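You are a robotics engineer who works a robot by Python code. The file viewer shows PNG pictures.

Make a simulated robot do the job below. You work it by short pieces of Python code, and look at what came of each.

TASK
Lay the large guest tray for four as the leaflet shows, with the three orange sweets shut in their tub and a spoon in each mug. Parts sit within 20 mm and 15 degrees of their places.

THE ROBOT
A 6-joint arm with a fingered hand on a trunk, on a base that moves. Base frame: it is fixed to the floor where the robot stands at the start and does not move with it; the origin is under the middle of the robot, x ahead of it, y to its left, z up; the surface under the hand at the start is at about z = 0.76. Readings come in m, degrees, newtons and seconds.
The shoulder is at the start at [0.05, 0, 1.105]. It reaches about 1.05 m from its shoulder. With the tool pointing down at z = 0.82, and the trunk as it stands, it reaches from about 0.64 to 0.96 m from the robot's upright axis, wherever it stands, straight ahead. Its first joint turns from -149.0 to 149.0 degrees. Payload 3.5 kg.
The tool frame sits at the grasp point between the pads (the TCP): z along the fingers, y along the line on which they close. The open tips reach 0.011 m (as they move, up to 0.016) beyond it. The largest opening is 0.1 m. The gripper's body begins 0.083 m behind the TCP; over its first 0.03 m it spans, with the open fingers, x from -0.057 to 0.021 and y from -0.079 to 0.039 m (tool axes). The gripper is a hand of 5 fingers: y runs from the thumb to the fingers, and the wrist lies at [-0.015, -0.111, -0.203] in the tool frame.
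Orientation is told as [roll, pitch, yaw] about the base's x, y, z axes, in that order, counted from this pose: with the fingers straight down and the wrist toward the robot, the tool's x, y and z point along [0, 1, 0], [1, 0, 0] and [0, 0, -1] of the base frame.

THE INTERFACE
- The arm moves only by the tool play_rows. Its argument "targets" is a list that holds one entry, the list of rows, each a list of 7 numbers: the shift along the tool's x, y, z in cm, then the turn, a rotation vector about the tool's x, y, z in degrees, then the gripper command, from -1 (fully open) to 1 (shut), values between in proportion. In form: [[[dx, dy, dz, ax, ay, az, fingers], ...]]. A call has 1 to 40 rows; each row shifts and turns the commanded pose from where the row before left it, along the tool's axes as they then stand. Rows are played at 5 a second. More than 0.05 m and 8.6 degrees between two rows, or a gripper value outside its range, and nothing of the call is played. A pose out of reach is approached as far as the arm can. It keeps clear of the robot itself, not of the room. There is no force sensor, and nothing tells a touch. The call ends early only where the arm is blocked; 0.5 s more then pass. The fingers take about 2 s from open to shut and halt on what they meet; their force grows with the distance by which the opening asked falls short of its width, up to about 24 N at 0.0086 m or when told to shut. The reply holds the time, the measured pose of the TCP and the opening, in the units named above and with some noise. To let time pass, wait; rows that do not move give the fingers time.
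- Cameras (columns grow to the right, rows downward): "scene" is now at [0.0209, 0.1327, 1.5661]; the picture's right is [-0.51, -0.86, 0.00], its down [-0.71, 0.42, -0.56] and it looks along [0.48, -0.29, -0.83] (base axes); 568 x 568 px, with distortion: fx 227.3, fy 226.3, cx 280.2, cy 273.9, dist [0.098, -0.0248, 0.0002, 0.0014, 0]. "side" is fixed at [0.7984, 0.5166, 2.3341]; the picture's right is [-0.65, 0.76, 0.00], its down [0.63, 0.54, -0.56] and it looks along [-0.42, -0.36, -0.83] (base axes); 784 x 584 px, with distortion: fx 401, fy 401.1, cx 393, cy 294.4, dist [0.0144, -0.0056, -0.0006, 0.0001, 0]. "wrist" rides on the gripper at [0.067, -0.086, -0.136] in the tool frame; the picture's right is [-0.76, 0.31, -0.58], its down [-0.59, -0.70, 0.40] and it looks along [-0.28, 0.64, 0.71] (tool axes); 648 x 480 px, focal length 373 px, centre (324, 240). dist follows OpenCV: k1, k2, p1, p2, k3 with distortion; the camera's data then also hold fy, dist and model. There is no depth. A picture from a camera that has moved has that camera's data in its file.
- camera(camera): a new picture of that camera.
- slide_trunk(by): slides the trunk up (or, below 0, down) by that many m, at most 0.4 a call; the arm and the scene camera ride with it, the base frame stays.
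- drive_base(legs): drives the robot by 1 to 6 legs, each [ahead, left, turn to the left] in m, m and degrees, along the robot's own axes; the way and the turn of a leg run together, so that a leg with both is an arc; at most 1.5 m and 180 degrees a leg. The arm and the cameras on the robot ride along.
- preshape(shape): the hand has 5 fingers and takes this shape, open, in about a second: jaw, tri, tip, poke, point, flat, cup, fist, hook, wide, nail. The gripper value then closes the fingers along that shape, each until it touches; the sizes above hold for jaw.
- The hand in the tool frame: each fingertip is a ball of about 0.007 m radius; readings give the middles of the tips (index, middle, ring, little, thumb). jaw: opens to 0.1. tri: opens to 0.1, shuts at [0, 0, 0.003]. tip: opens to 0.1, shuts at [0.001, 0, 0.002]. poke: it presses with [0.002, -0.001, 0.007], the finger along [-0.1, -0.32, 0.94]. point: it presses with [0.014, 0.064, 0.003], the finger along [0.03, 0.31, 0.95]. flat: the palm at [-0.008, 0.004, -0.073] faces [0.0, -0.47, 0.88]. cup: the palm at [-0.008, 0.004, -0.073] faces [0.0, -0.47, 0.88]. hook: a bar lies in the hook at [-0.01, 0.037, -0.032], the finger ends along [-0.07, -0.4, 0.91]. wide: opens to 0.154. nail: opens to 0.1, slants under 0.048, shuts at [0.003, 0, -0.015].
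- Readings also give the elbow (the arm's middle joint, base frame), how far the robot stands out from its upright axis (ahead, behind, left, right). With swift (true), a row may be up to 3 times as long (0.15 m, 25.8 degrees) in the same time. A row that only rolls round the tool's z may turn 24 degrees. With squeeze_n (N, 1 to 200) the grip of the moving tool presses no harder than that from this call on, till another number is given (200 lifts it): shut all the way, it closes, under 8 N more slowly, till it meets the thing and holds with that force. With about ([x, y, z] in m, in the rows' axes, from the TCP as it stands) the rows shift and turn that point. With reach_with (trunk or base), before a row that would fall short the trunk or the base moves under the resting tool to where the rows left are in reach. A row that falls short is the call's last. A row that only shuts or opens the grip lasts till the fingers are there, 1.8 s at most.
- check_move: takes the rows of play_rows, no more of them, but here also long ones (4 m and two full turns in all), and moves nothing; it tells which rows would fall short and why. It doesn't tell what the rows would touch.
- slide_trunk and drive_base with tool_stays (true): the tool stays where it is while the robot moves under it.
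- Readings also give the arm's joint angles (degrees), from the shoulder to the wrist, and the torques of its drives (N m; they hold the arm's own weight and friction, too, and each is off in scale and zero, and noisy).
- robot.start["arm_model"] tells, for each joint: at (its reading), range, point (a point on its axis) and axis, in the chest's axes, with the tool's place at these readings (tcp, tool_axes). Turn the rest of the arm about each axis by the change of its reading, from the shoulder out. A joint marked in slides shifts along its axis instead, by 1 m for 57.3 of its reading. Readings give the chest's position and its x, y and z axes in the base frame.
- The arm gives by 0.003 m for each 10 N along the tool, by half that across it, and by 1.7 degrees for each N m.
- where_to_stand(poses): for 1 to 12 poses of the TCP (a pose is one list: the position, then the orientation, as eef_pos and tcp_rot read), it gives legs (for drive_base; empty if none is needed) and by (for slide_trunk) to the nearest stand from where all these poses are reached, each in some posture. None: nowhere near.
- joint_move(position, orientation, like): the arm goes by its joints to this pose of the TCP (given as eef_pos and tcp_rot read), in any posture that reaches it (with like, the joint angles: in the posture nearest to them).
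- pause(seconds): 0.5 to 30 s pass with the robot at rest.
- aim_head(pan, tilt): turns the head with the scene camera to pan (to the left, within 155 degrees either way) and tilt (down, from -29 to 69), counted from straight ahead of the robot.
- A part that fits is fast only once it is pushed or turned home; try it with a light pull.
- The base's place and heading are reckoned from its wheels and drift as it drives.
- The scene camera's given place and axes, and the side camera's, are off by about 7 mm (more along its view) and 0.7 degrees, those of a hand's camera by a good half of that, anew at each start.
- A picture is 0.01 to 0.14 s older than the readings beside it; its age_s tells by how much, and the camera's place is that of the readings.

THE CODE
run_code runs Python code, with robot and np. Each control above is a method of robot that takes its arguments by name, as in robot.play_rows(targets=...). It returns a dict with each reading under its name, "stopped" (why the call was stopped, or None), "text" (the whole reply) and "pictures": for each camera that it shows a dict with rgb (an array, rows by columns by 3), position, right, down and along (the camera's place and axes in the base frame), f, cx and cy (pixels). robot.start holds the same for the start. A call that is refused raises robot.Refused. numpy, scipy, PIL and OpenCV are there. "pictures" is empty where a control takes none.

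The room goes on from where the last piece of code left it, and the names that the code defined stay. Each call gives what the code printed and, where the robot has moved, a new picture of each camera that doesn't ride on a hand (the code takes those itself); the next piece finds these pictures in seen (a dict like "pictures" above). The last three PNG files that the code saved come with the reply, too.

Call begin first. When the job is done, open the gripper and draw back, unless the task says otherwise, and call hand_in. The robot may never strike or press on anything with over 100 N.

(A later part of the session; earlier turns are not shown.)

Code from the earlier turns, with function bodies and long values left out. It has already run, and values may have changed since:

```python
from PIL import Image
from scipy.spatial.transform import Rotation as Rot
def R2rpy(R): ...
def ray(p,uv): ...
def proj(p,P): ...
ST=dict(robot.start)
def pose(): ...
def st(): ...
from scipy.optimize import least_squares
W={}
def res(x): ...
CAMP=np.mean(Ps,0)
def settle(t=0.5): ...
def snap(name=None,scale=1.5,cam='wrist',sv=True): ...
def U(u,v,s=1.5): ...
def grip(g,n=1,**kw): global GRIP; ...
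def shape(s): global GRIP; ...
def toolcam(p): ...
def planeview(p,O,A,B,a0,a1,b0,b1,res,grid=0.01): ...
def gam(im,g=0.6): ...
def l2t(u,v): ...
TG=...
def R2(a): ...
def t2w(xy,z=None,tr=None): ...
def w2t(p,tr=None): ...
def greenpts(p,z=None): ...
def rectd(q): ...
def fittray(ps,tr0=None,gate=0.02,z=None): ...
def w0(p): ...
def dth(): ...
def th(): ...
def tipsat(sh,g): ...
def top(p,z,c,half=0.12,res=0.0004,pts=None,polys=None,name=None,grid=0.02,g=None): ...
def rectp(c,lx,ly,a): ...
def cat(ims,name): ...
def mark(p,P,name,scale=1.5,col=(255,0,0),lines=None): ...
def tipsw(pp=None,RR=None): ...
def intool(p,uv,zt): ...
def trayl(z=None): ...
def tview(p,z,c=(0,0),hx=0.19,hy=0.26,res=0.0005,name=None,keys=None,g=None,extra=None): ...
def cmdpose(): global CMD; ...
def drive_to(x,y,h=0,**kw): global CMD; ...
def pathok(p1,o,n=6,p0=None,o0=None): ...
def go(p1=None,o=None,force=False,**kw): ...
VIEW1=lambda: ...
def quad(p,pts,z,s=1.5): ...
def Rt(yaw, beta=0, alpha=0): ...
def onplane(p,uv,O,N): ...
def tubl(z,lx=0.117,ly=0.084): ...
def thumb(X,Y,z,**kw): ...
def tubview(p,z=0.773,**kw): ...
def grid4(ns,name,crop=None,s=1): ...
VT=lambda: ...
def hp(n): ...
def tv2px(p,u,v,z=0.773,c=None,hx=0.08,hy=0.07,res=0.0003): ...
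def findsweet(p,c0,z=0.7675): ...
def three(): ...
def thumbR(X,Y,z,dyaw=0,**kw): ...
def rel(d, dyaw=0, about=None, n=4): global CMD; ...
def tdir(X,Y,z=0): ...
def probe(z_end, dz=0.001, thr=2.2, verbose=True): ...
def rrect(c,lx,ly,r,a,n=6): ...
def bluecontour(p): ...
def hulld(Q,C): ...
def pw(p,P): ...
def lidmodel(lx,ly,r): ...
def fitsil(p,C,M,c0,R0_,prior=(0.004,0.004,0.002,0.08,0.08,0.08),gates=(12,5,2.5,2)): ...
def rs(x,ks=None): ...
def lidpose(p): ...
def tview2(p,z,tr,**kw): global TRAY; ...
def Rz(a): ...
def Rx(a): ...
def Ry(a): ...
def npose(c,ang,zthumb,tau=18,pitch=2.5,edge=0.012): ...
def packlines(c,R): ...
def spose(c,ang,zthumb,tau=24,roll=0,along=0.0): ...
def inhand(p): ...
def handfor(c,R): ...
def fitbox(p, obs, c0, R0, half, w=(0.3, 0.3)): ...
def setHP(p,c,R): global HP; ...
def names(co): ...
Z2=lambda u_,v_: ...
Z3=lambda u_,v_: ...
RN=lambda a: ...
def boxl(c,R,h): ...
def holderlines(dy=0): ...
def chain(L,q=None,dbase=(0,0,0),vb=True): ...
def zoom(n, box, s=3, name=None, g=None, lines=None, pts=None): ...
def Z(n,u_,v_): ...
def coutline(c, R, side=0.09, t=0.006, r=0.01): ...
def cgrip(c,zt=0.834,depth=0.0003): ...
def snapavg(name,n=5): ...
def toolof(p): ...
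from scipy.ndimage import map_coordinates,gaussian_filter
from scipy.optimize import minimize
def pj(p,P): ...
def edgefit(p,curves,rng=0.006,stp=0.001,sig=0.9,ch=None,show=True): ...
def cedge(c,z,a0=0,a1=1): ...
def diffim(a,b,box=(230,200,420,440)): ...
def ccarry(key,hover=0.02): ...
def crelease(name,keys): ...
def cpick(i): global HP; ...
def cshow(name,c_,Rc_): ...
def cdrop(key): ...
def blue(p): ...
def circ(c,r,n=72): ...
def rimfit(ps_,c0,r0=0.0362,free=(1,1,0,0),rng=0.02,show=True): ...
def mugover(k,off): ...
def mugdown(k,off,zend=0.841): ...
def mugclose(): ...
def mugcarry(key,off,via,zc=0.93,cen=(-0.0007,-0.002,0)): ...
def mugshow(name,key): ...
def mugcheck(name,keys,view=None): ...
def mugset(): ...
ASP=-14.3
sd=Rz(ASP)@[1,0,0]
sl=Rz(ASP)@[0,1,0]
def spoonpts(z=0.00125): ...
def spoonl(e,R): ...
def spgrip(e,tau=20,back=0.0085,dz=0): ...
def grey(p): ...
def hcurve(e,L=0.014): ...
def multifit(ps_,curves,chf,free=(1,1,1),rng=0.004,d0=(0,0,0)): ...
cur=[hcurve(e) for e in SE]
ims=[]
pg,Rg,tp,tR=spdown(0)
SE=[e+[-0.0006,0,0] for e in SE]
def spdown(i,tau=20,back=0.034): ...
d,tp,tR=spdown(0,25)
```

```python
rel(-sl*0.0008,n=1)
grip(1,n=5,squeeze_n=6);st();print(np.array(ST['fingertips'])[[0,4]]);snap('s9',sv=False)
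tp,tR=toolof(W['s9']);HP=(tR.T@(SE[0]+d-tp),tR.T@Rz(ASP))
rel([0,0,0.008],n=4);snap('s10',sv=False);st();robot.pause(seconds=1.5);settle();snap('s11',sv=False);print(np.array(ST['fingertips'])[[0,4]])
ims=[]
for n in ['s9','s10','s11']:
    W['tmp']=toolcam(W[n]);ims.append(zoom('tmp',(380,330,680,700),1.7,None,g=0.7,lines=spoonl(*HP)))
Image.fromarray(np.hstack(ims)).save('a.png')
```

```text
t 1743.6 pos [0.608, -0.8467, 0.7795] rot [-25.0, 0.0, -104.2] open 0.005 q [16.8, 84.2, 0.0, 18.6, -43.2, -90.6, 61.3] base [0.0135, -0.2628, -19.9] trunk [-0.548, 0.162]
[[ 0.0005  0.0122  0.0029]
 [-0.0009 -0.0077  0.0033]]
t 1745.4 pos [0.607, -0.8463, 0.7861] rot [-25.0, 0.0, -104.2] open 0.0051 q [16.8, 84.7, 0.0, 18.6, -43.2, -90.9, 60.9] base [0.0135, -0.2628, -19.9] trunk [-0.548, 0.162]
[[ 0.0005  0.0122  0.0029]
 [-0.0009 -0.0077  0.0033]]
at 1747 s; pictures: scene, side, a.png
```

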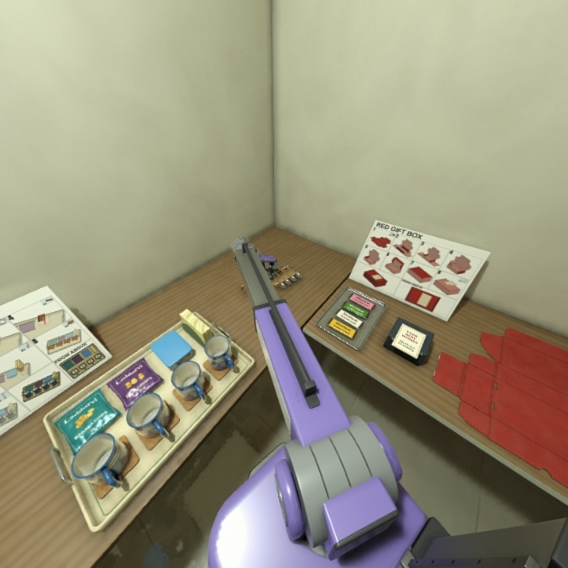

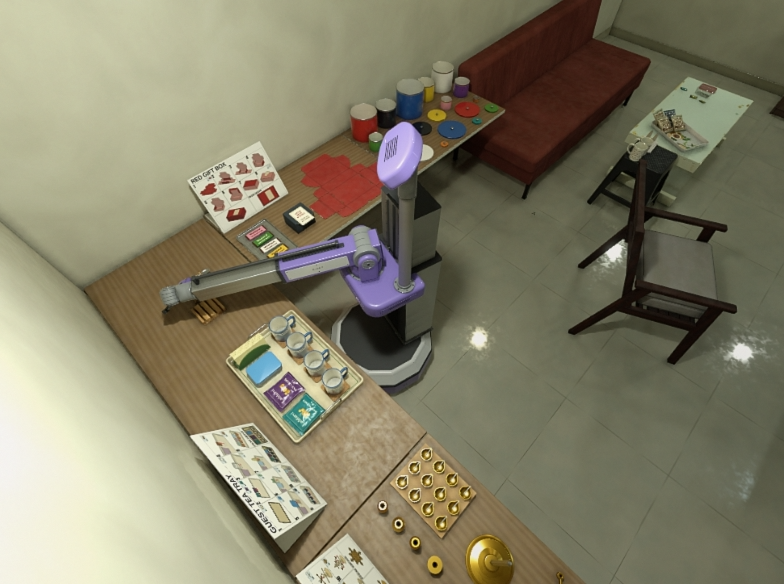

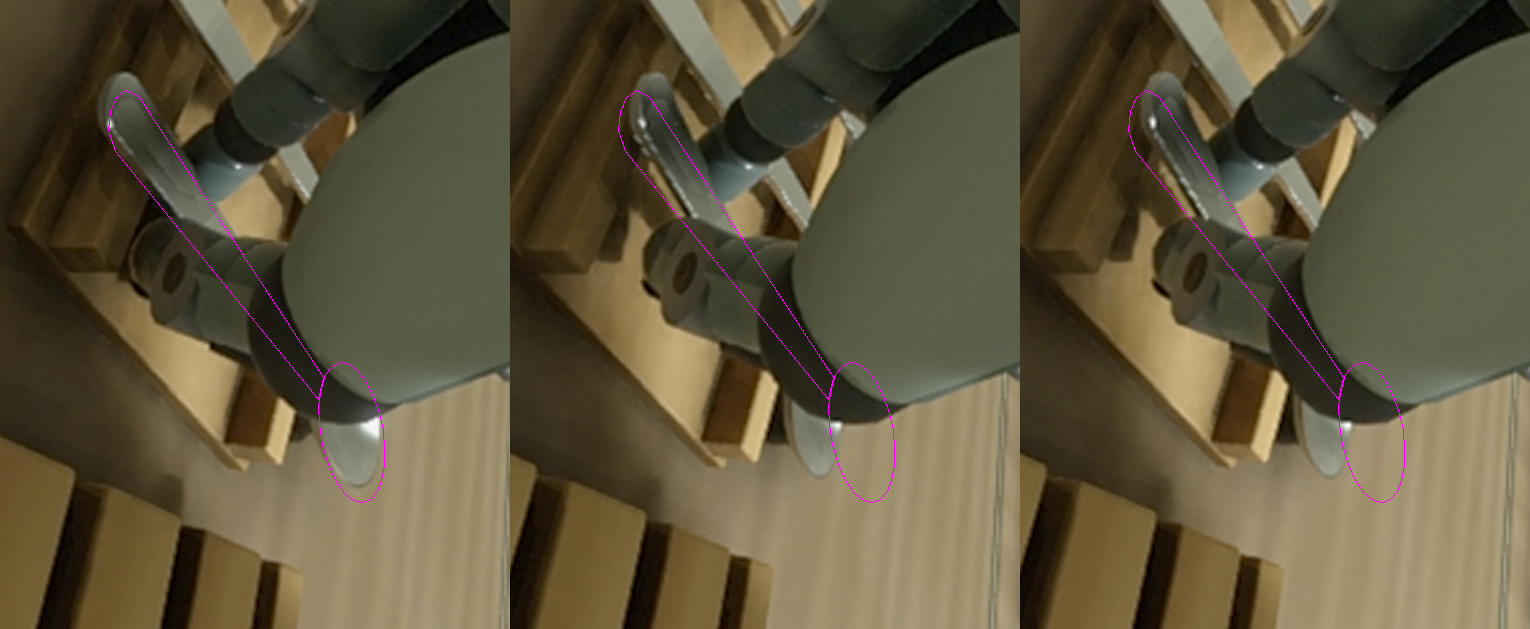

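```python
TM=np.array([0,0.001,0.003])
def sparc(i,angs,b0=-25,back=0.033):
    g0=SE[i]-sd*back;L=0.1365-back;tip=g0-sd*(L*np.cos(np.radians(21))+0.003);tip[2]=0.7612
    for a in angs:
        g=tip+L*(np.cos(np.radians(a))*sd+np.array([0,0,np.sin(np.radians(a))]));b=np.interp(a,[21,88],[b0+5,25])
        R_=Rt(ASP-90,b);go(g-R_@TM,R_,step=0.006,astep=3,quiet=True)
    return tip
sparc(0,[21]);snap('s12',sv=False);sparc(0,[35,50]);snap('s13',sv=False);st()
ims=[zoom(n,(200,250,720,720),1.3,None,g=0.75) for n in ['s12','s13']];Image.fromarray(np.hstack(ims)).save('a.png')
```

```text
t 1753.0 pos [0.574, -0.8366, 0.8431] rot [-0.5, -0.2, -104.3] open 0.0052 q [20.3, 89.6, 0.0, 12.0, -34.4, -74.8, 69.0] base [0.0135, -0.2628, -19.9] trunk [-0.548, 0.162]
at 1753 s; pictures: scene, side, a.png
```

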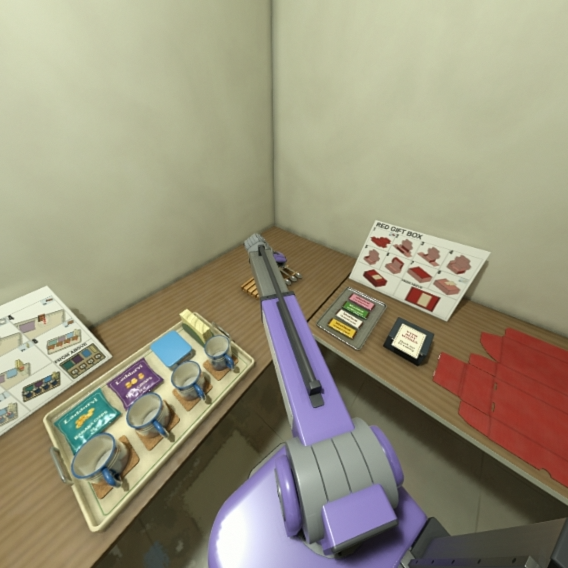

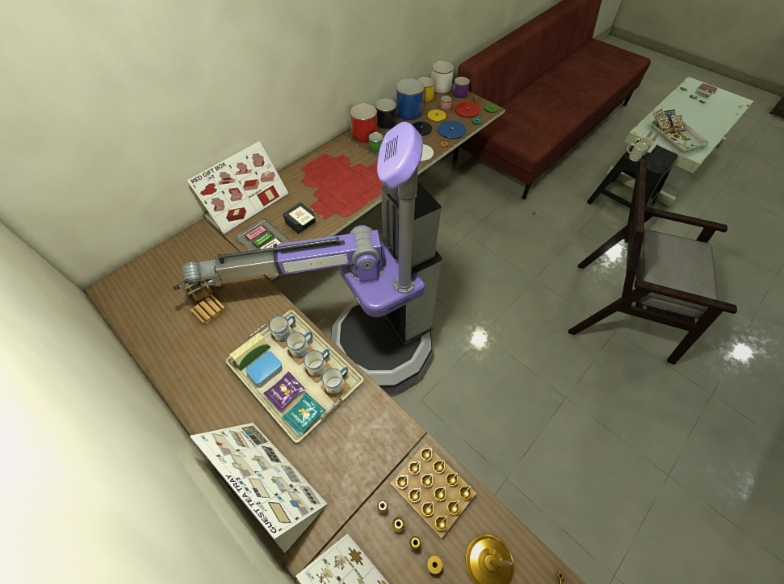

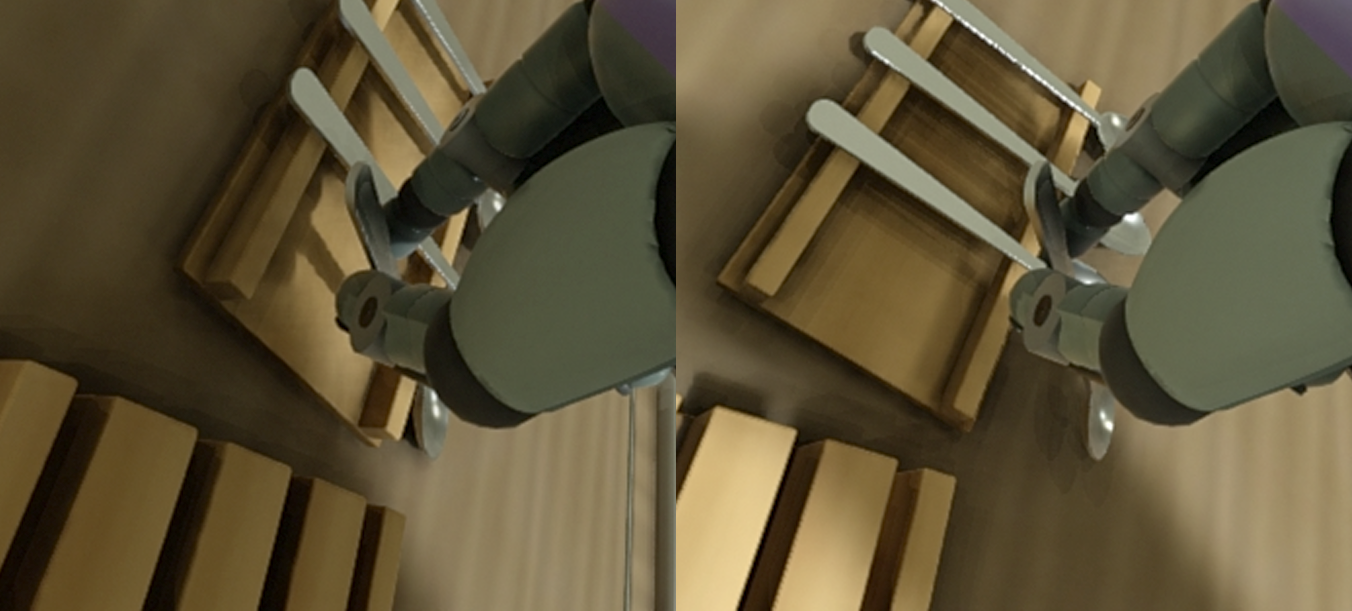

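```python
go([0.555,-0.83,0.89],Rt(ASP-90,30),step=0.008,astep=3);snap('s14',sv=False)
def spmeas(n,end,tip):
    q=toolcam(W[n]);P=[]
    for uv in (end,tip):
        r=ray(q,U(*uv))[0];P.append(CAMP+r*(0.001-CAMP[1])/r[1])
    P=np.array(P);v=P[0]-P[1];print(P.round(4),'len',np.linalg.norm(v).round(4),'tau_eff',np.degrees(np.arctan2(-v[2],v[0])).round(1));return P
spmeas('s13',(480,377),(524,604))
zoom('s14',(400,330,640,680),3,'a.png',g=0.75);
```

```text
t 1756.0 pos [ 0.554  -0.8286  0.8895] err [-1.   1.4 -0.5] 0.3 rot [30.0, 0.3, -104.2] open 0.0052 q [25.5, 90.7, 0.0, 5.9, -23.5, -50.1, 77.6]
[[ 0.025   0.001  -0.025 ]
 [-0.0879  0.001   0.0907]] len 0.1616 tau_eff 45.7
at 1756 s; pictures: scene, side, a.png
```

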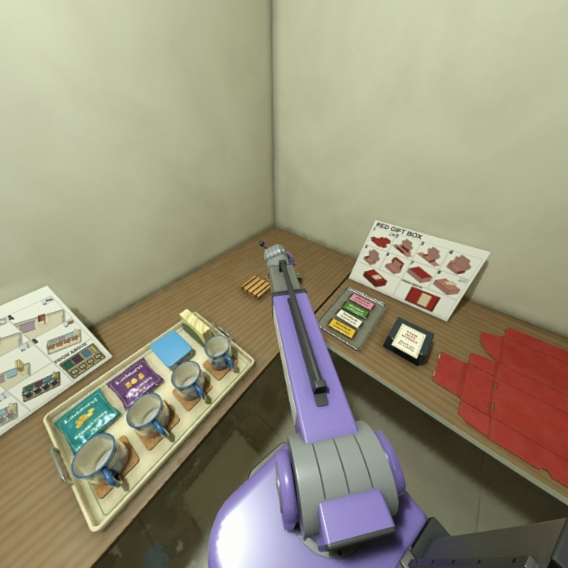

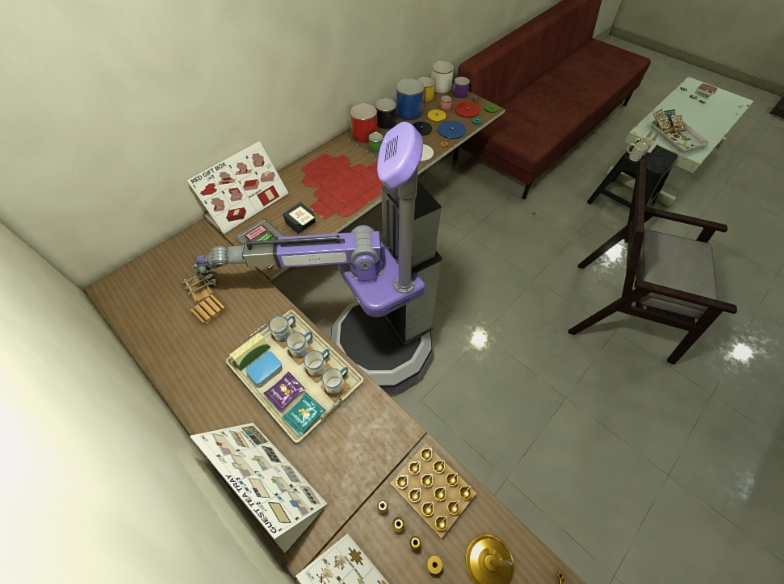

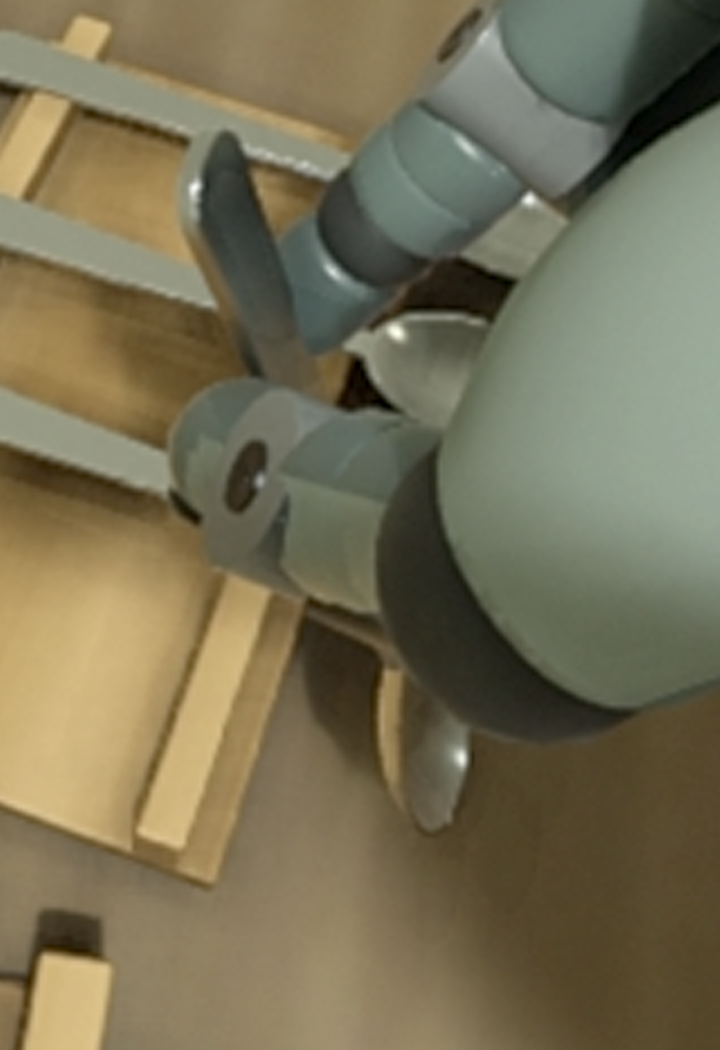

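```python
def spmeas(n,end,tip,back=0.033,vb=True):
    q=toolcam(W[n]);F=np.array(W[n]['st']['fingertips']);m=(F[0]+F[4])/2
    def f(x):
        dvec=Rot.from_euler('yz',x[:2],degrees=True).apply([1,0,0]);e=m+x[3:6]/1000+dvec*x[2]/1000;t=e-dvec*0.1365
        return np.r_[pj(q,np.array([e,t])).ravel()-np.r_[U(*end),U(*tip)],(x[2]-back*1000)*0.7,x[3:6]*1.0,x[1]*0.05]
    s=least_squares(f,[40,0,33,0,0,0]);x=s.x
    dvec=Rot.from_euler('yz',x[:2],degrees=True).apply([1,0,0]);e=m+x[3:6]/1000+dvec*x[2]/1000;t=e-dvec*0.1365
    if vb: print('fit',x.round(1),'res',s.fun[:4].round(1),'end',e.round(4),'tip',t.round(4))
    return e,t
spmeas('s9',(454,373),(591,615));spmeas('s11',(464,373),(562,610));spmeas('s13',(480,377),(524,604));e_,t_=spmeas('s14',(472,375),(544,607))
p,R_=pose();print(p+R_@t_,R_@(e_-t_)/0.1365)
```

```text
fit [27.   5.1 32.9 -0.7  1.1 -1.1] res [-0.5  0.3 -0.2  0.1] end [ 0.0283  0.006  -0.013 ] tip [-0.0928 -0.0049  0.049 ]
fit [33.9  5.4 33.2 -0.5  0.8 -0.8] res [-0.4  0.2 -0.2  0.1] end [ 0.0267  0.0056 -0.0162] tip [-0.0861 -0.0051  0.0599]
fit [43.2  6.4 32.6 -0.9  0.3 -0.7] res [-0.4 -0.  -0.2 -0. ] end [ 0.0232  0.005  -0.0199] tip [-0.0758 -0.0061  0.0734]
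fit [38.4  5.7 32.7 -1.   0.6 -0.9] res [-0.5  0.1 -0.2  0. ] end [ 0.025   0.0052 -0.0182] tip [-0.0815 -0.0053  0.0666]
[ 0.5193 -0.8138  0.7911] [ 0.3337 -0.1694  0.9273]
at 1756 s; pictures: none, as the robot has not moved
```

```python
go([0.555,-0.82,0.93],Rt(ASP-90,35),step=0.01,astep=3)
drive_to(-0.175,-0.20,0)
snap('s15',sv=False)
p,R_=pose()
ph=t2w(TG['c1'],1.01)
assert chain([pose(),(np.r_[p[:2],1.01],Rt(-94,38)),(ph,Rt(-94,38)),(ph-[0,0,0.135],Rt(-94,38)),(t2w(TG['c4'],0.875),Rt(-94,38))])<0.1
zoom('s15',(400,330,640,680),3,'a.png',g=0.75);
```

```text
t 1758.0 pos [ 0.5554 -0.8194  0.9311] err [0.4 0.6 1.1] 0.4 rot [35.0, 0.4, -104.3] open 0.0064 q [25.6, 93.8, 0.0, 4.9, -21.5, -48.9, 78.6]
t 1760.2 pos [0.5156, -0.5652, 0.9316] rot [35.0, 0.3, -83.9] open 0.0077 q [25.5, 93.8, 0.0, 4.9, -21.5, -48.9, 78.7] base [-0.185, -0.2285, 0.8] trunk [-0.547, 0.163]
[ 0.516 -0.565  0.932] [ 25.  94.   0.   5. -22. -49.  79.] err 0.0 min|q6| 999 wrist [ 0.376 -0.469  1.09 ] cam [ 0.485 -0.477  1.084]
[ 0.516 -0.565  1.01 ] [ 23. 101.   0.   6. -30. -59.  91.] err 0.0 min|q6| 50 wrist [ 0.387 -0.445  1.161] cam [ 0.493 -0.472  1.16 ]
[ 0.513 -0.046  1.01 ] [-30. 100.   0.   8. -51. -93. 132.] err 0.0 min|q6| 62 wrist [0.385 0.075 1.161] cam [0.491 0.048 1.16 ]
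[ 0.513 -0.046  0.875] [-30.  88.   0.   7. -51. -85. 141.] err 0.0 min|q6| 85 wrist [0.385 0.075 1.026] cam [0.491 0.048 1.025]
[ 0.49  -0.38   0.875] [  4.  87.   0.   1. -45. -59. 118.] err 0.0 min|q6| 59 wrist [ 0.361 -0.26   1.026] cam [ 0.467 -0.287  1.025]
at 1760 s; pictures: scene, side, a.png
```

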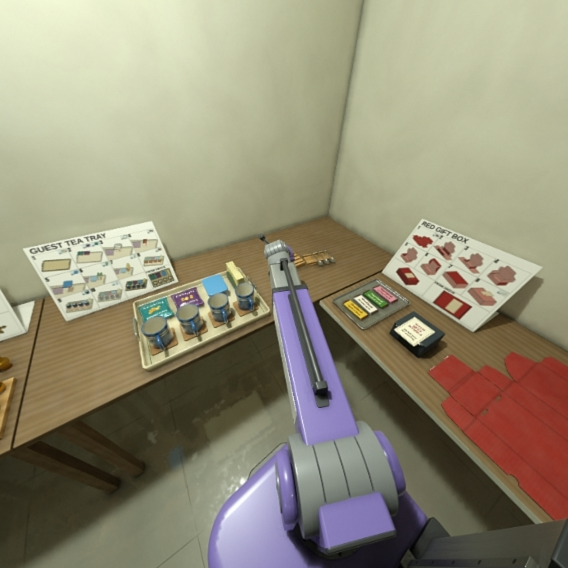

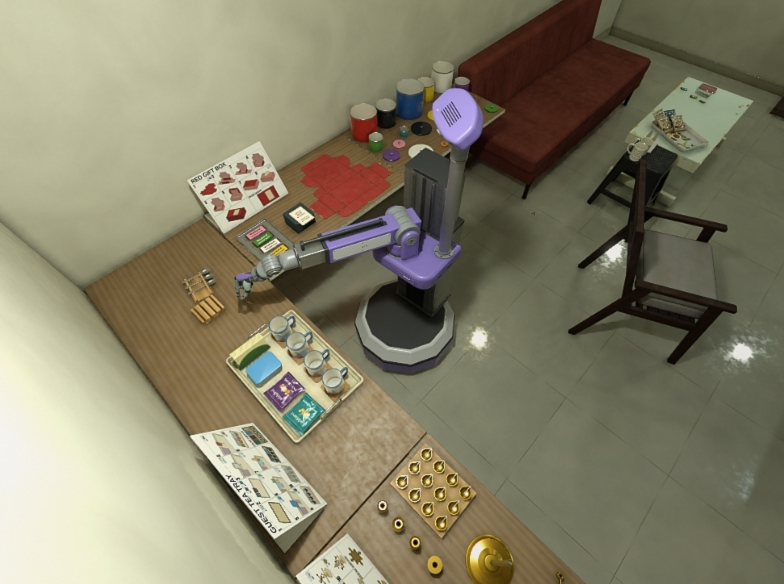

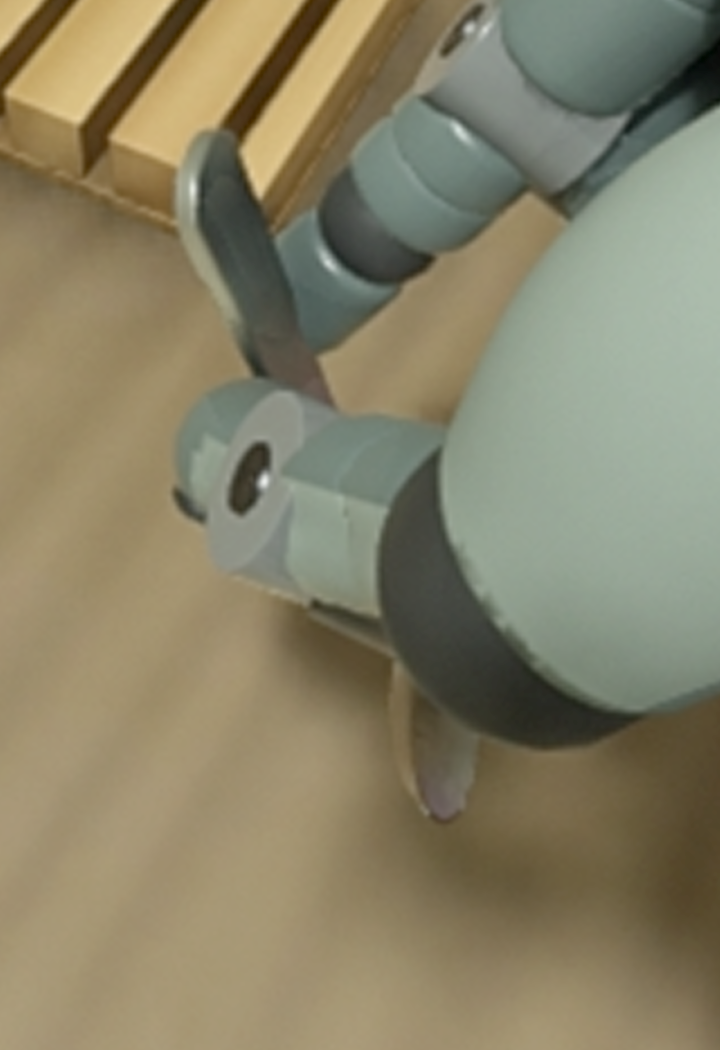

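```python
e_,t_=spmeas('s15',(471,374),(547,603))
def spR(e,t,lam,az=None):
    # hand attitude that makes the spoon lean by lam towards the tray's back, closing axis about level
    az=th() if az is None else az;dv=(e-t)/np.linalg.norm(e-t)
    want=Rz(az)@np.array([np.sin(np.radians(lam)),0,np.cos(np.radians(lam))])
    y=np.array([0,1.,0]);y-=dv*(y@dv);y/=np.linalg.norm(y);yw=Rz(az)@[0,-1,0]
    return np.array([want,yw,np.cross(want,yw)]).T@np.array([dv,y,np.cross(dv,y)])
Rs=spR(e_,t_,17);print(R2rpy(Rs))
p,R_=cmdpose();go(np.r_[p[:2],1.0],Rs,step=0.012,astep=3,quiet=True)
ph=t2w(TG['c1']+[-0.008,0],0.895)-Rs@t_
go(ph,Rs,step=0.015);snap('s16',sv=False)
x1=rimfit([W['s16']],t2w(TG['c1'],0.868),0.0365,rng=0.02);x2=rimfit([W['s16']],t2w(TG['c2'],0.868),0.0365,rng=0.02)
print(x1[:2]-t2w(TG['c1'],0)[:2],x2[:2]-t2w(TG['c2'],0)[:2])
mark(W['s16'],None,'a.png',lines=[circ(x1[:3],0.0365),circ(x2[:3],0.0365)]);
```

```text
fit [38.   4.5 32.9 -0.7  0.6 -0.8] res [-0.4  0.1 -0.2  0.1] end [ 0.0256  0.0048 -0.0188] tip [-0.0816 -0.0036  0.0653]
[ 34.852   -3.3979 -93.1599]
t 1771.5 pos [ 0.5362 -0.0429  0.9935] err [ 0.9  1.4 -1.8] 0.2 rot [35.0, -3.5, -93.2] open 0.0074 q [-29.3, 98.3, 0.0, 9.2, -51.9, -93.1, 128.6]
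rim [ 0.5089 -0.0444  0.868   0.0365] 0.367
rim [ 0.5016 -0.1551  0.868   0.0365] 0.057
[-0.0046  0.0011] [-0.0042  0.0021]
at 1772 s; pictures: scene, side, a.png
```

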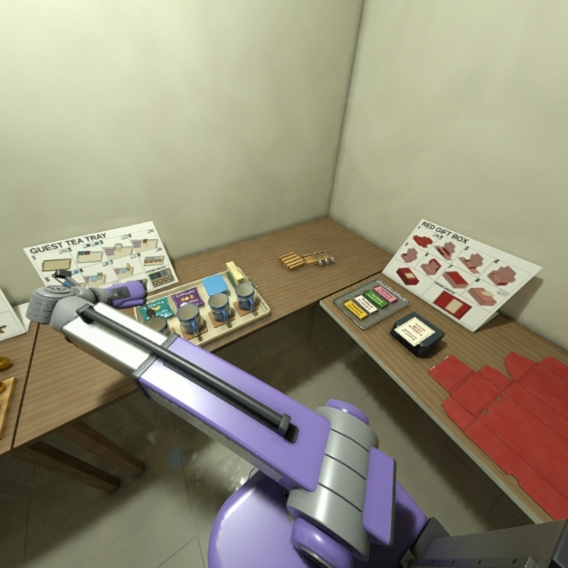

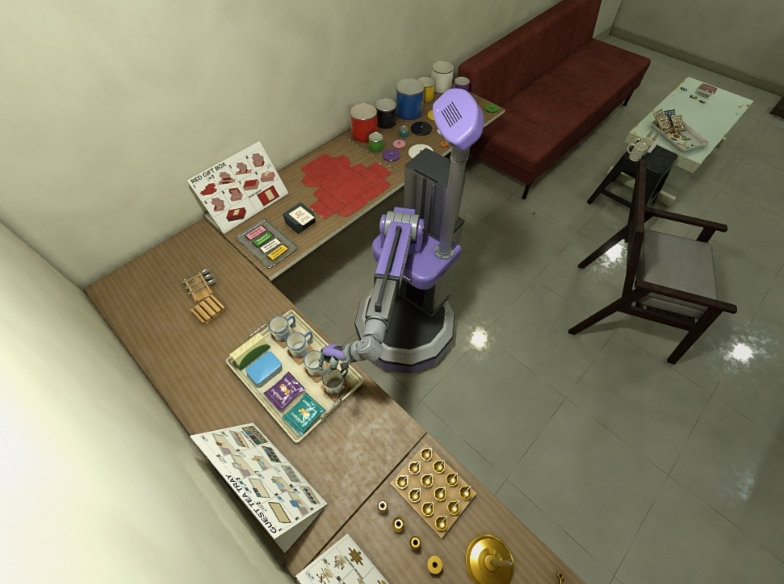

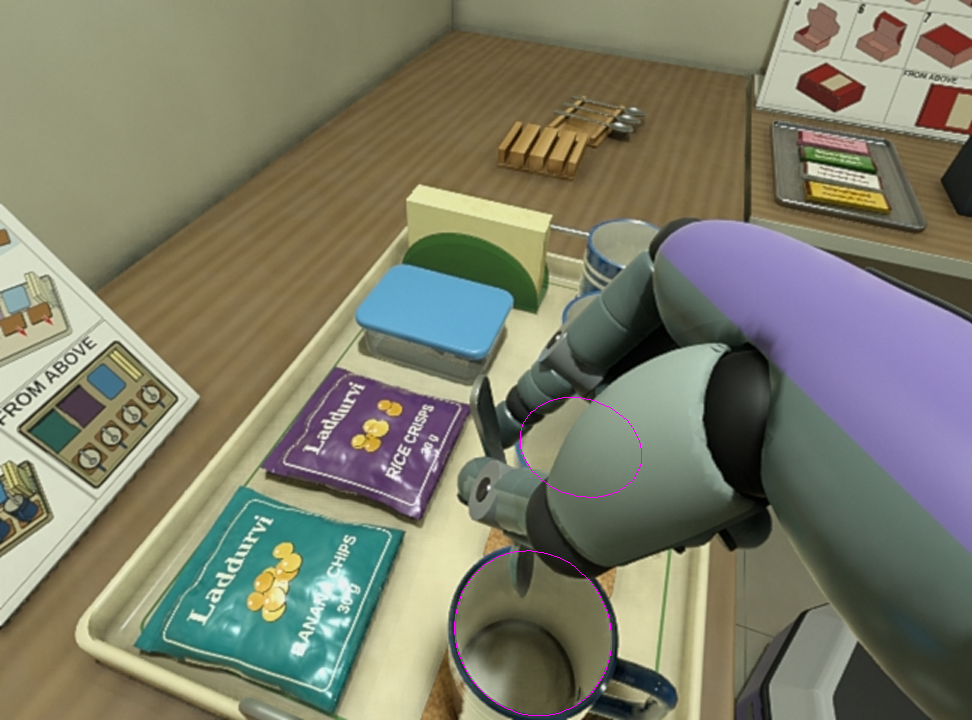

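```python
e_,t_=spmeas('s16',(484,377),(521,595))
p,R_=pose();print(R_@(e_-t_)/0.1365)
MC=x1[:3].copy();fwt=tdir(1,0)
Rs=spR(e_,t_,12);print(R2rpy(Rs))
def tipat(X,z,Rs,t): return np.r_[(MC+fwt*X)[:2],z]-Rs@t
go(tipat(-0.008,0.885,Rs,t_),Rs,step=0.008,astep=3,quiet=True)
go(tipat(-0.016,0.795,Rs,t_),Rs,step=0.008);snap('s17',sv=False);print(ST['joint torques'])
p,R_=pose()
zoom('s17',(300,280,760,720),2.2,'a.png',g=0.7,lines=[circ(MC,0.0365),circ(np.r_[MC[:2],0.7775],0.033)],pts=[p+R_@t_,p+R_@e_]);
```

```text
fit [44.8  4.3 33.1 -1.1  0.8 -1.1] res [-0.6  0.1 -0.3  0.1] end [ 0.0228  0.0044 -0.0216] tip [-0.0738 -0.0029  0.0746]
[ 0.1751 -0.0034  0.9846]
[ 33.075   -3.0108 -93.5594]
t 1776.2 pos [ 0.5135 -0.04    0.8968] err [-0.6  2.1 -1. ] 0.1 rot [33.1, -3.1, -93.6] open 0.0075 q [-30.2, 90.2, 0.0, 8.1, -50.4, -90.1, 134.8]
[-0.25, 16.21, 0.04, 0.09, -1.36, -0.02, -0.11]
at 1776 s; pictures: scene, side, a.png
```

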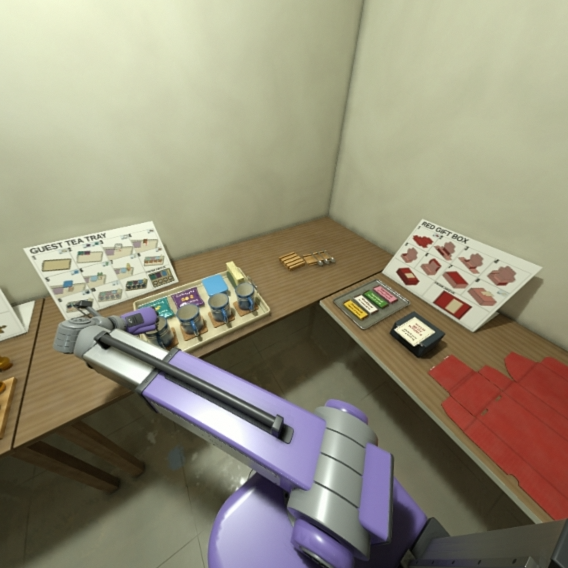

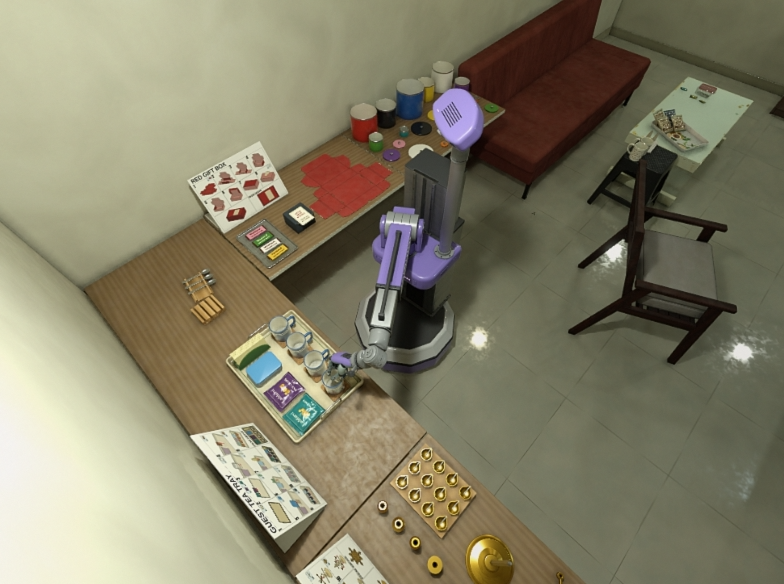

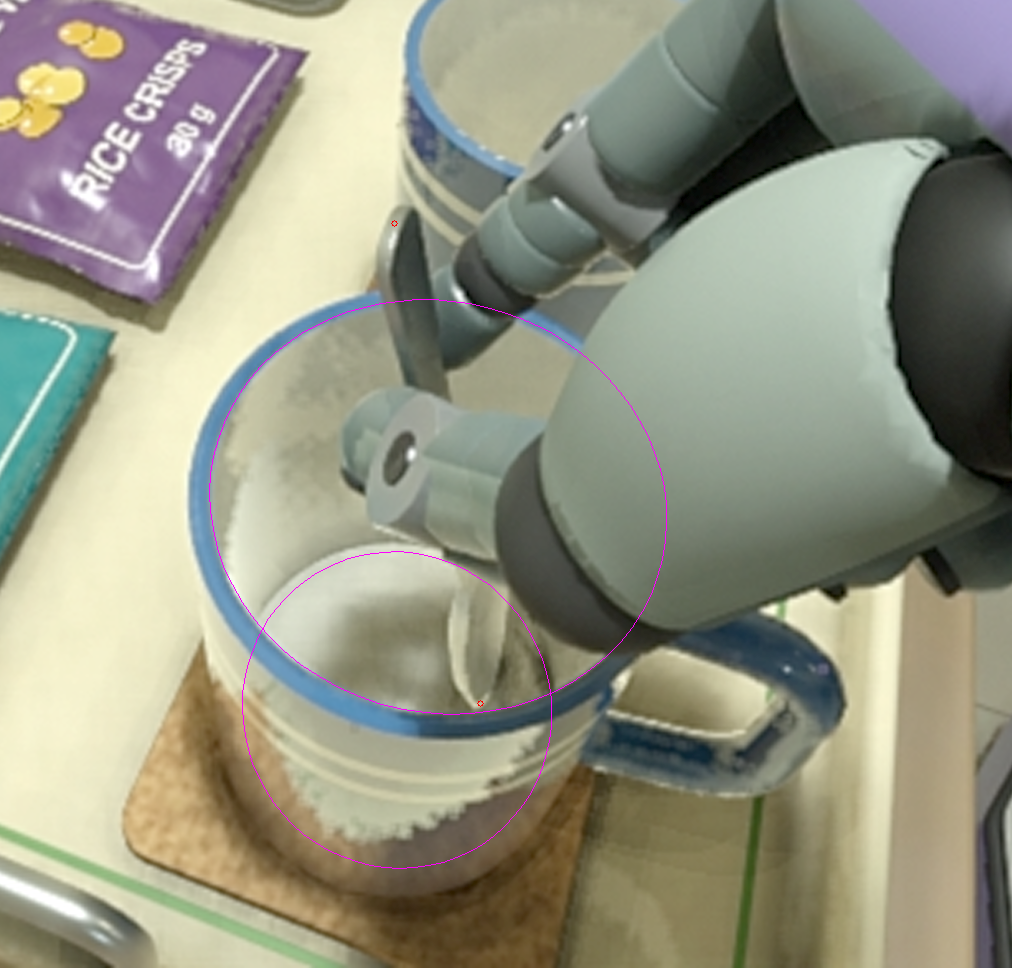

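```python
Rs=spR(e_,t_,22);print(R2rpy(Rs))
go(tipat(-0.026,0.785,Rs,t_),Rs,step=0.004,astep=2);print(ST['joint torques']);snap('s18',sv=False)
z0=cmdpose()[0][2];z=probe(z0-0.011,0.001,thr=1.0);print('tip z',0.785-(z0-z))
snap('s19',sv=False)
ims=[zoom(n,(330,300,730,720),1.7,None,g=0.7) for n in ['s18','s19']];Image.fromarray(np.hstack(ims)).save('a.png')
```

```text
[ 23.063   -2.8538 -93.046 ]
t 1778.4 pos [ 0.5205 -0.0431  0.8832] err [-1.1 -0.5  0.6] 0.2 rot [23.1, -3.0, -93.1] open 0.004 q [-28.3, 90.6, 0.0, 9.8, -45.2, -94.6, 127.1]
[-0.66, 16.44, 0.36, 0.93, -1.27, -0.05, -0.02]
0.8818 0.8823 16.53 | 0.8808 0.8806 16.65 | 0.8798 0.8805 16.41 | 0.8788 0.8802 16.81 | 0.8778 0.877 16.29 | 0.8768 0.8788 16.51 | 0.8758 0.8764 16.95 | 0.8748 0.8764 16.32 | 0.8738 0.8754 16.04 | 0.8728 0.875 15.29 | 
tip z 0.775
at 1788 s; pictures: scene, side, a.png
```

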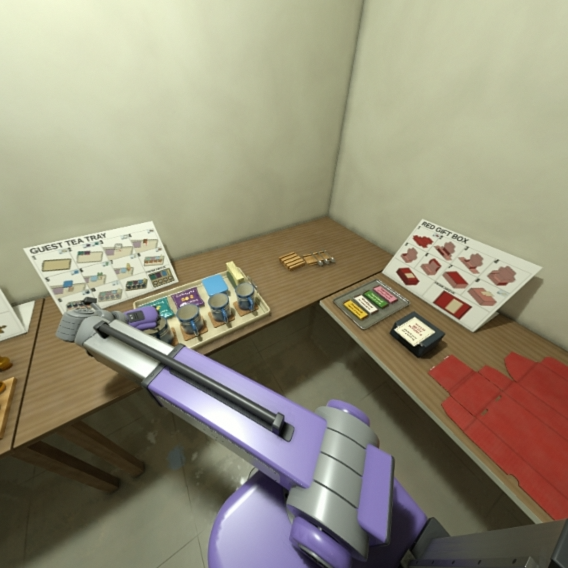

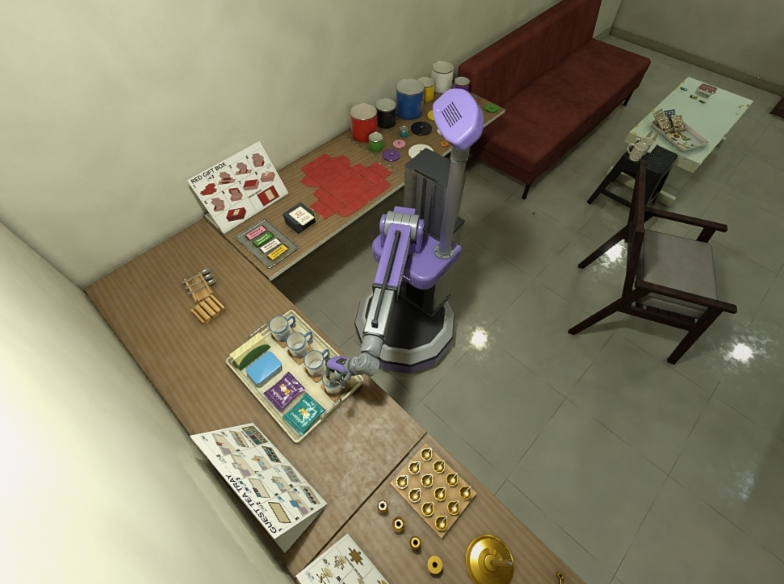

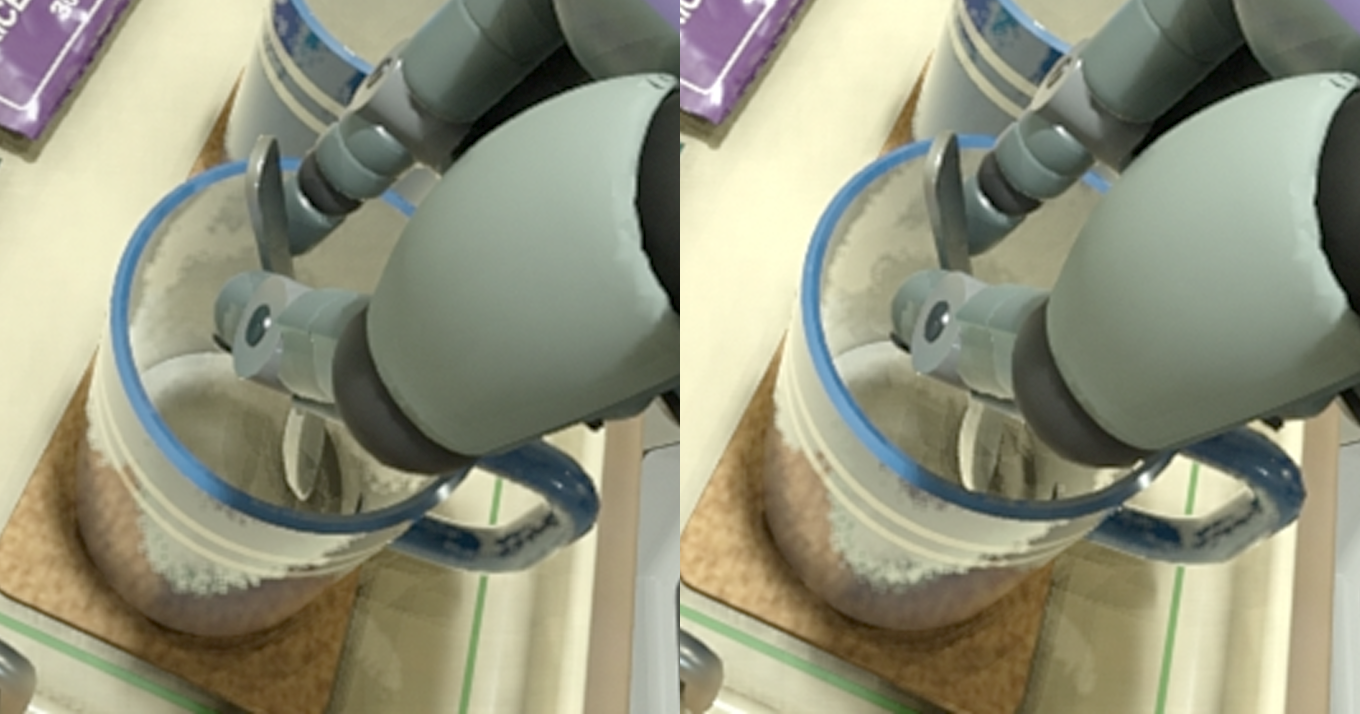

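```python
st()
print(pose(), MC, fwt)
```

```text
t 1788.2 pos [0.5217, -0.0429, 0.875] rot [23.1, -3.0, -93.1] open 0.0031 q [-28.2, 89.8, 0.0, 9.8, -45.2, -94.0, 127.6] base [-0.1849, -0.2285, 0.8] trunk [-0.547, 0.163]
(array([ 0.5217, -0.0429,  0.875 ]), array([[ 0.9196, -0.054 ,  0.3892],
       [-0.0292, -0.9972, -0.0693],
       [ 0.3918,  0.0523, -0.9186]])) [ 0.5089 -0.0444  0.868 ] [ 0.9973 -0.0732  0.    ]
at 1788 s; pictures: none, as the robot has not moved
```

```python
p=snap('t1');zoom('t1',(330,300,700,680),2.5,'a.png',g=0.7)
print(np.array(ST['fingertips']))
```

```text
[[ 0.0012  0.0107  0.0023]
 [-0.0081 -0.0156 -0.0488]
 [-0.0225 -0.0203 -0.056 ]
 [-0.0325 -0.0177 -0.0635]
 [ 0.0007 -0.0089  0.0038]]
at 1788 s; pictures: t1.png, a.png
```

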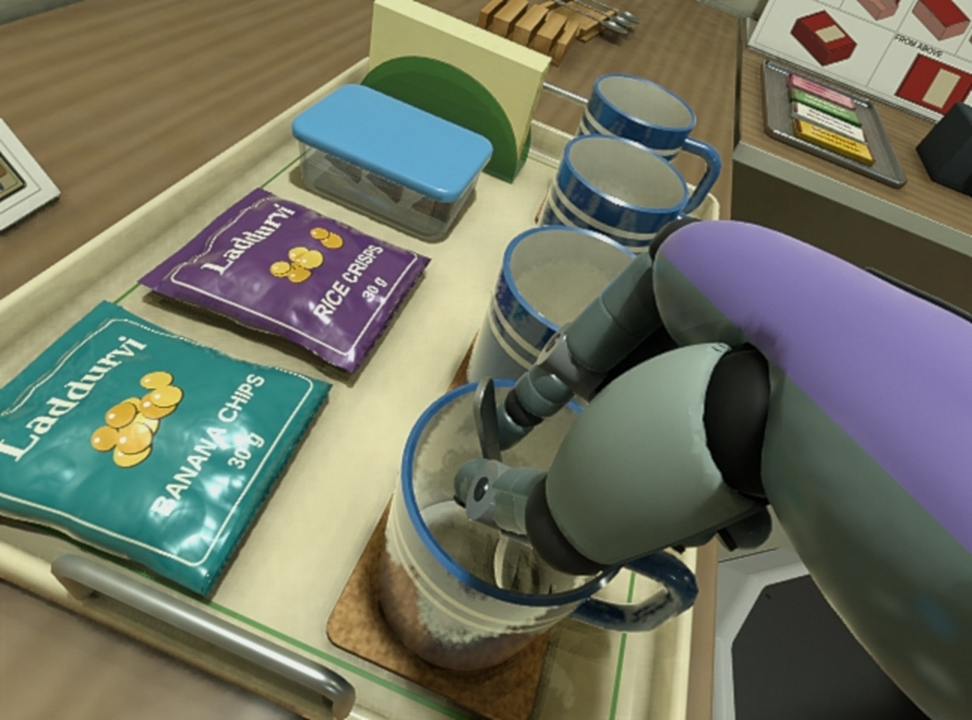

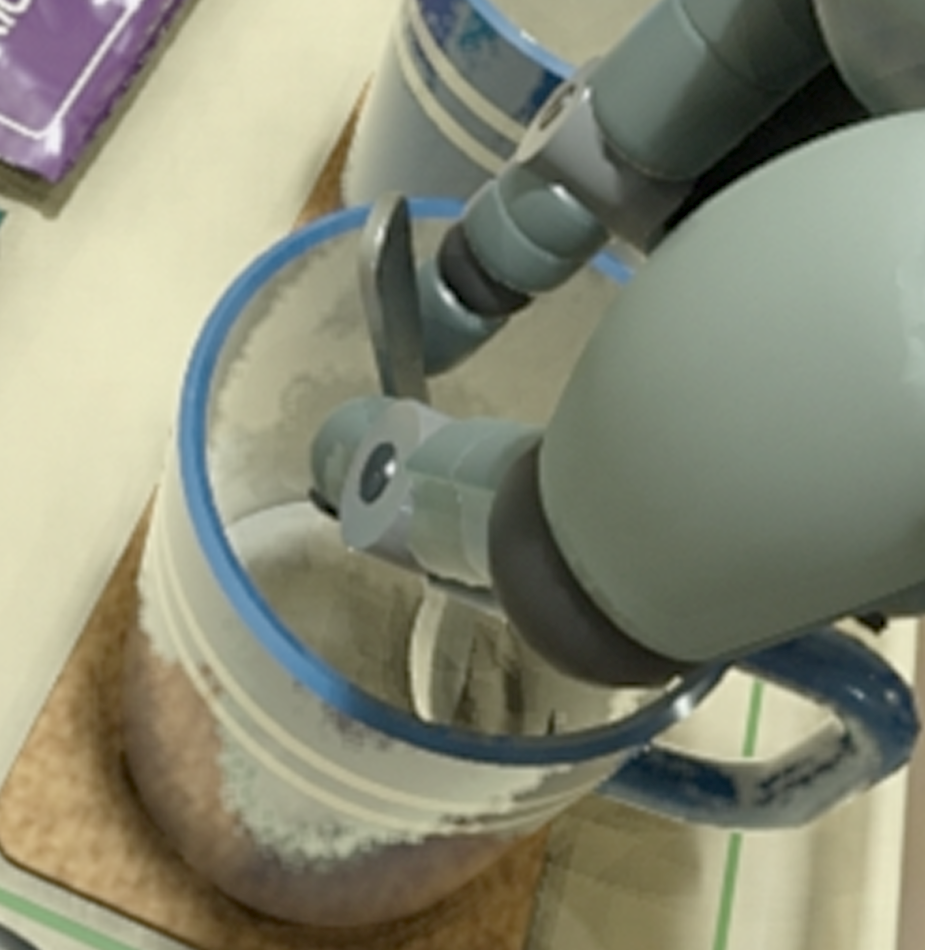

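```python
e_,t_=spmeas('t1',(485,378),(510,596))
tp,tR=toolof(W['t1']);x=rimfit([W['t1']],MC,0.0365,rng=0.006)
ew=tp+tR@e_;tw=tp+tR@t_
print('end',((ew-MC)@Rz(th())).round(4),'tip',((tw-MC)@Rz(th())).round(4))
dv=(e_-t_)/0.1365;yv=np.array([0,1.,0]);yv-=dv*(yv@dv);yv/=np.linalg.norm(yv)
Rsp=tR@np.c_[dv,-yv,np.cross(dv,-yv)]
zoom('t1',(330,300,700,680),2.5,'a.png',g=0.7,lines=spoonl(ew,Rsp)+[circ(np.r_[MC[:2],0.777],0.033)])
```

```text
fit [46.9  5.3 33.3 -1.   0.8 -1. ] res [-0.5  0.1 -0.3  0.1] end [ 0.0226  0.0038 -0.0223] tip [-0.0702 -0.0048  0.0774]
rim [ 0.5096 -0.0421  0.868   0.0365] 0.31
end [0.0242 0.0002 0.0354] tip [-0.022   0.0013 -0.093 ]
at 1788 s; pictures: a.png
```

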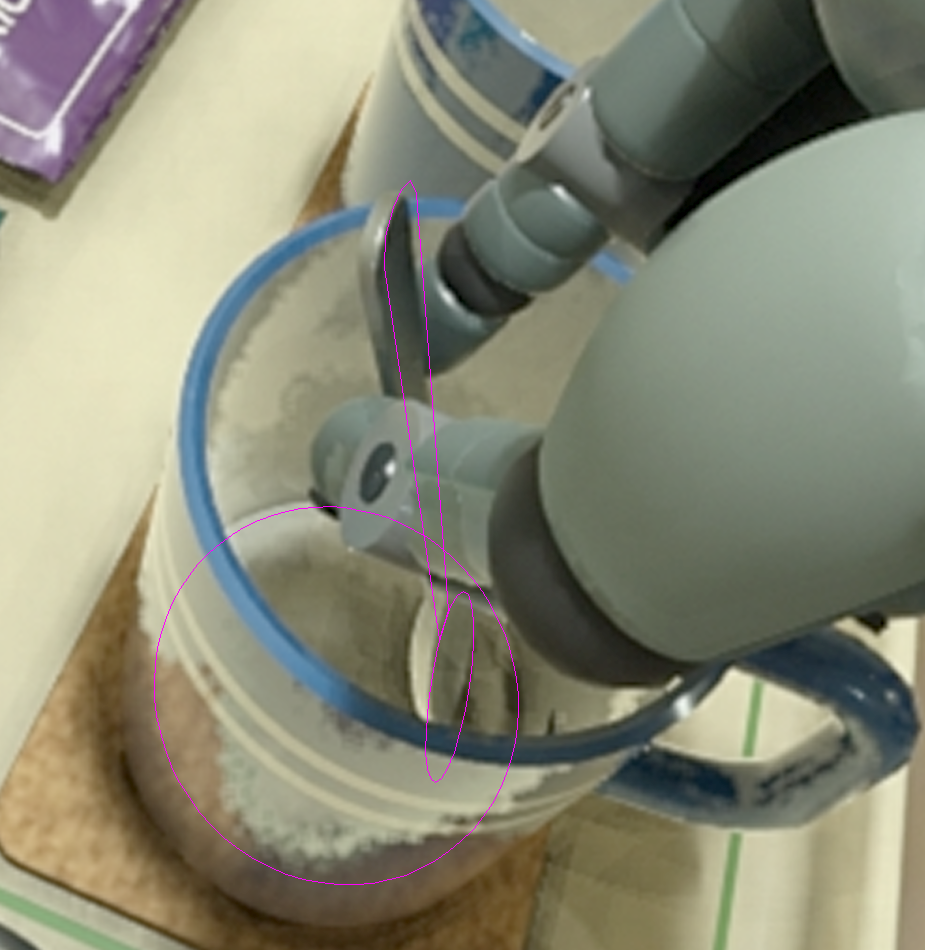

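```python
rel(fwt*0.005+[0,0,-0.0015],n=4);print(ST['joint torques'])
snap('t2',sv=False);zoom('t2',(330,300,700,680),2,'a.png',g=0.7)
grip(0.8,n=3,squeeze_n=200);st()
snap('t3',sv=False);zoom('t3',(330,300,700,680),2,'b.png',g=0.7)
```

```text
[-0.5, 16.75, 0.12, -0.44, -1.27, -0.09, -0.02]
t 1792.1 pos [0.5262, -0.0431, 0.8719] rot [23.1, -3.1, -93.1] open 0.0099 q [-28.0, 89.6, 0.0, 10.0, -45.2, -93.6, 127.6] base [-0.1849, -0.2285, 0.8] trunk [-0.547, 0.163]
at 1792 s; pictures: scene, side, a.png, b.png
```

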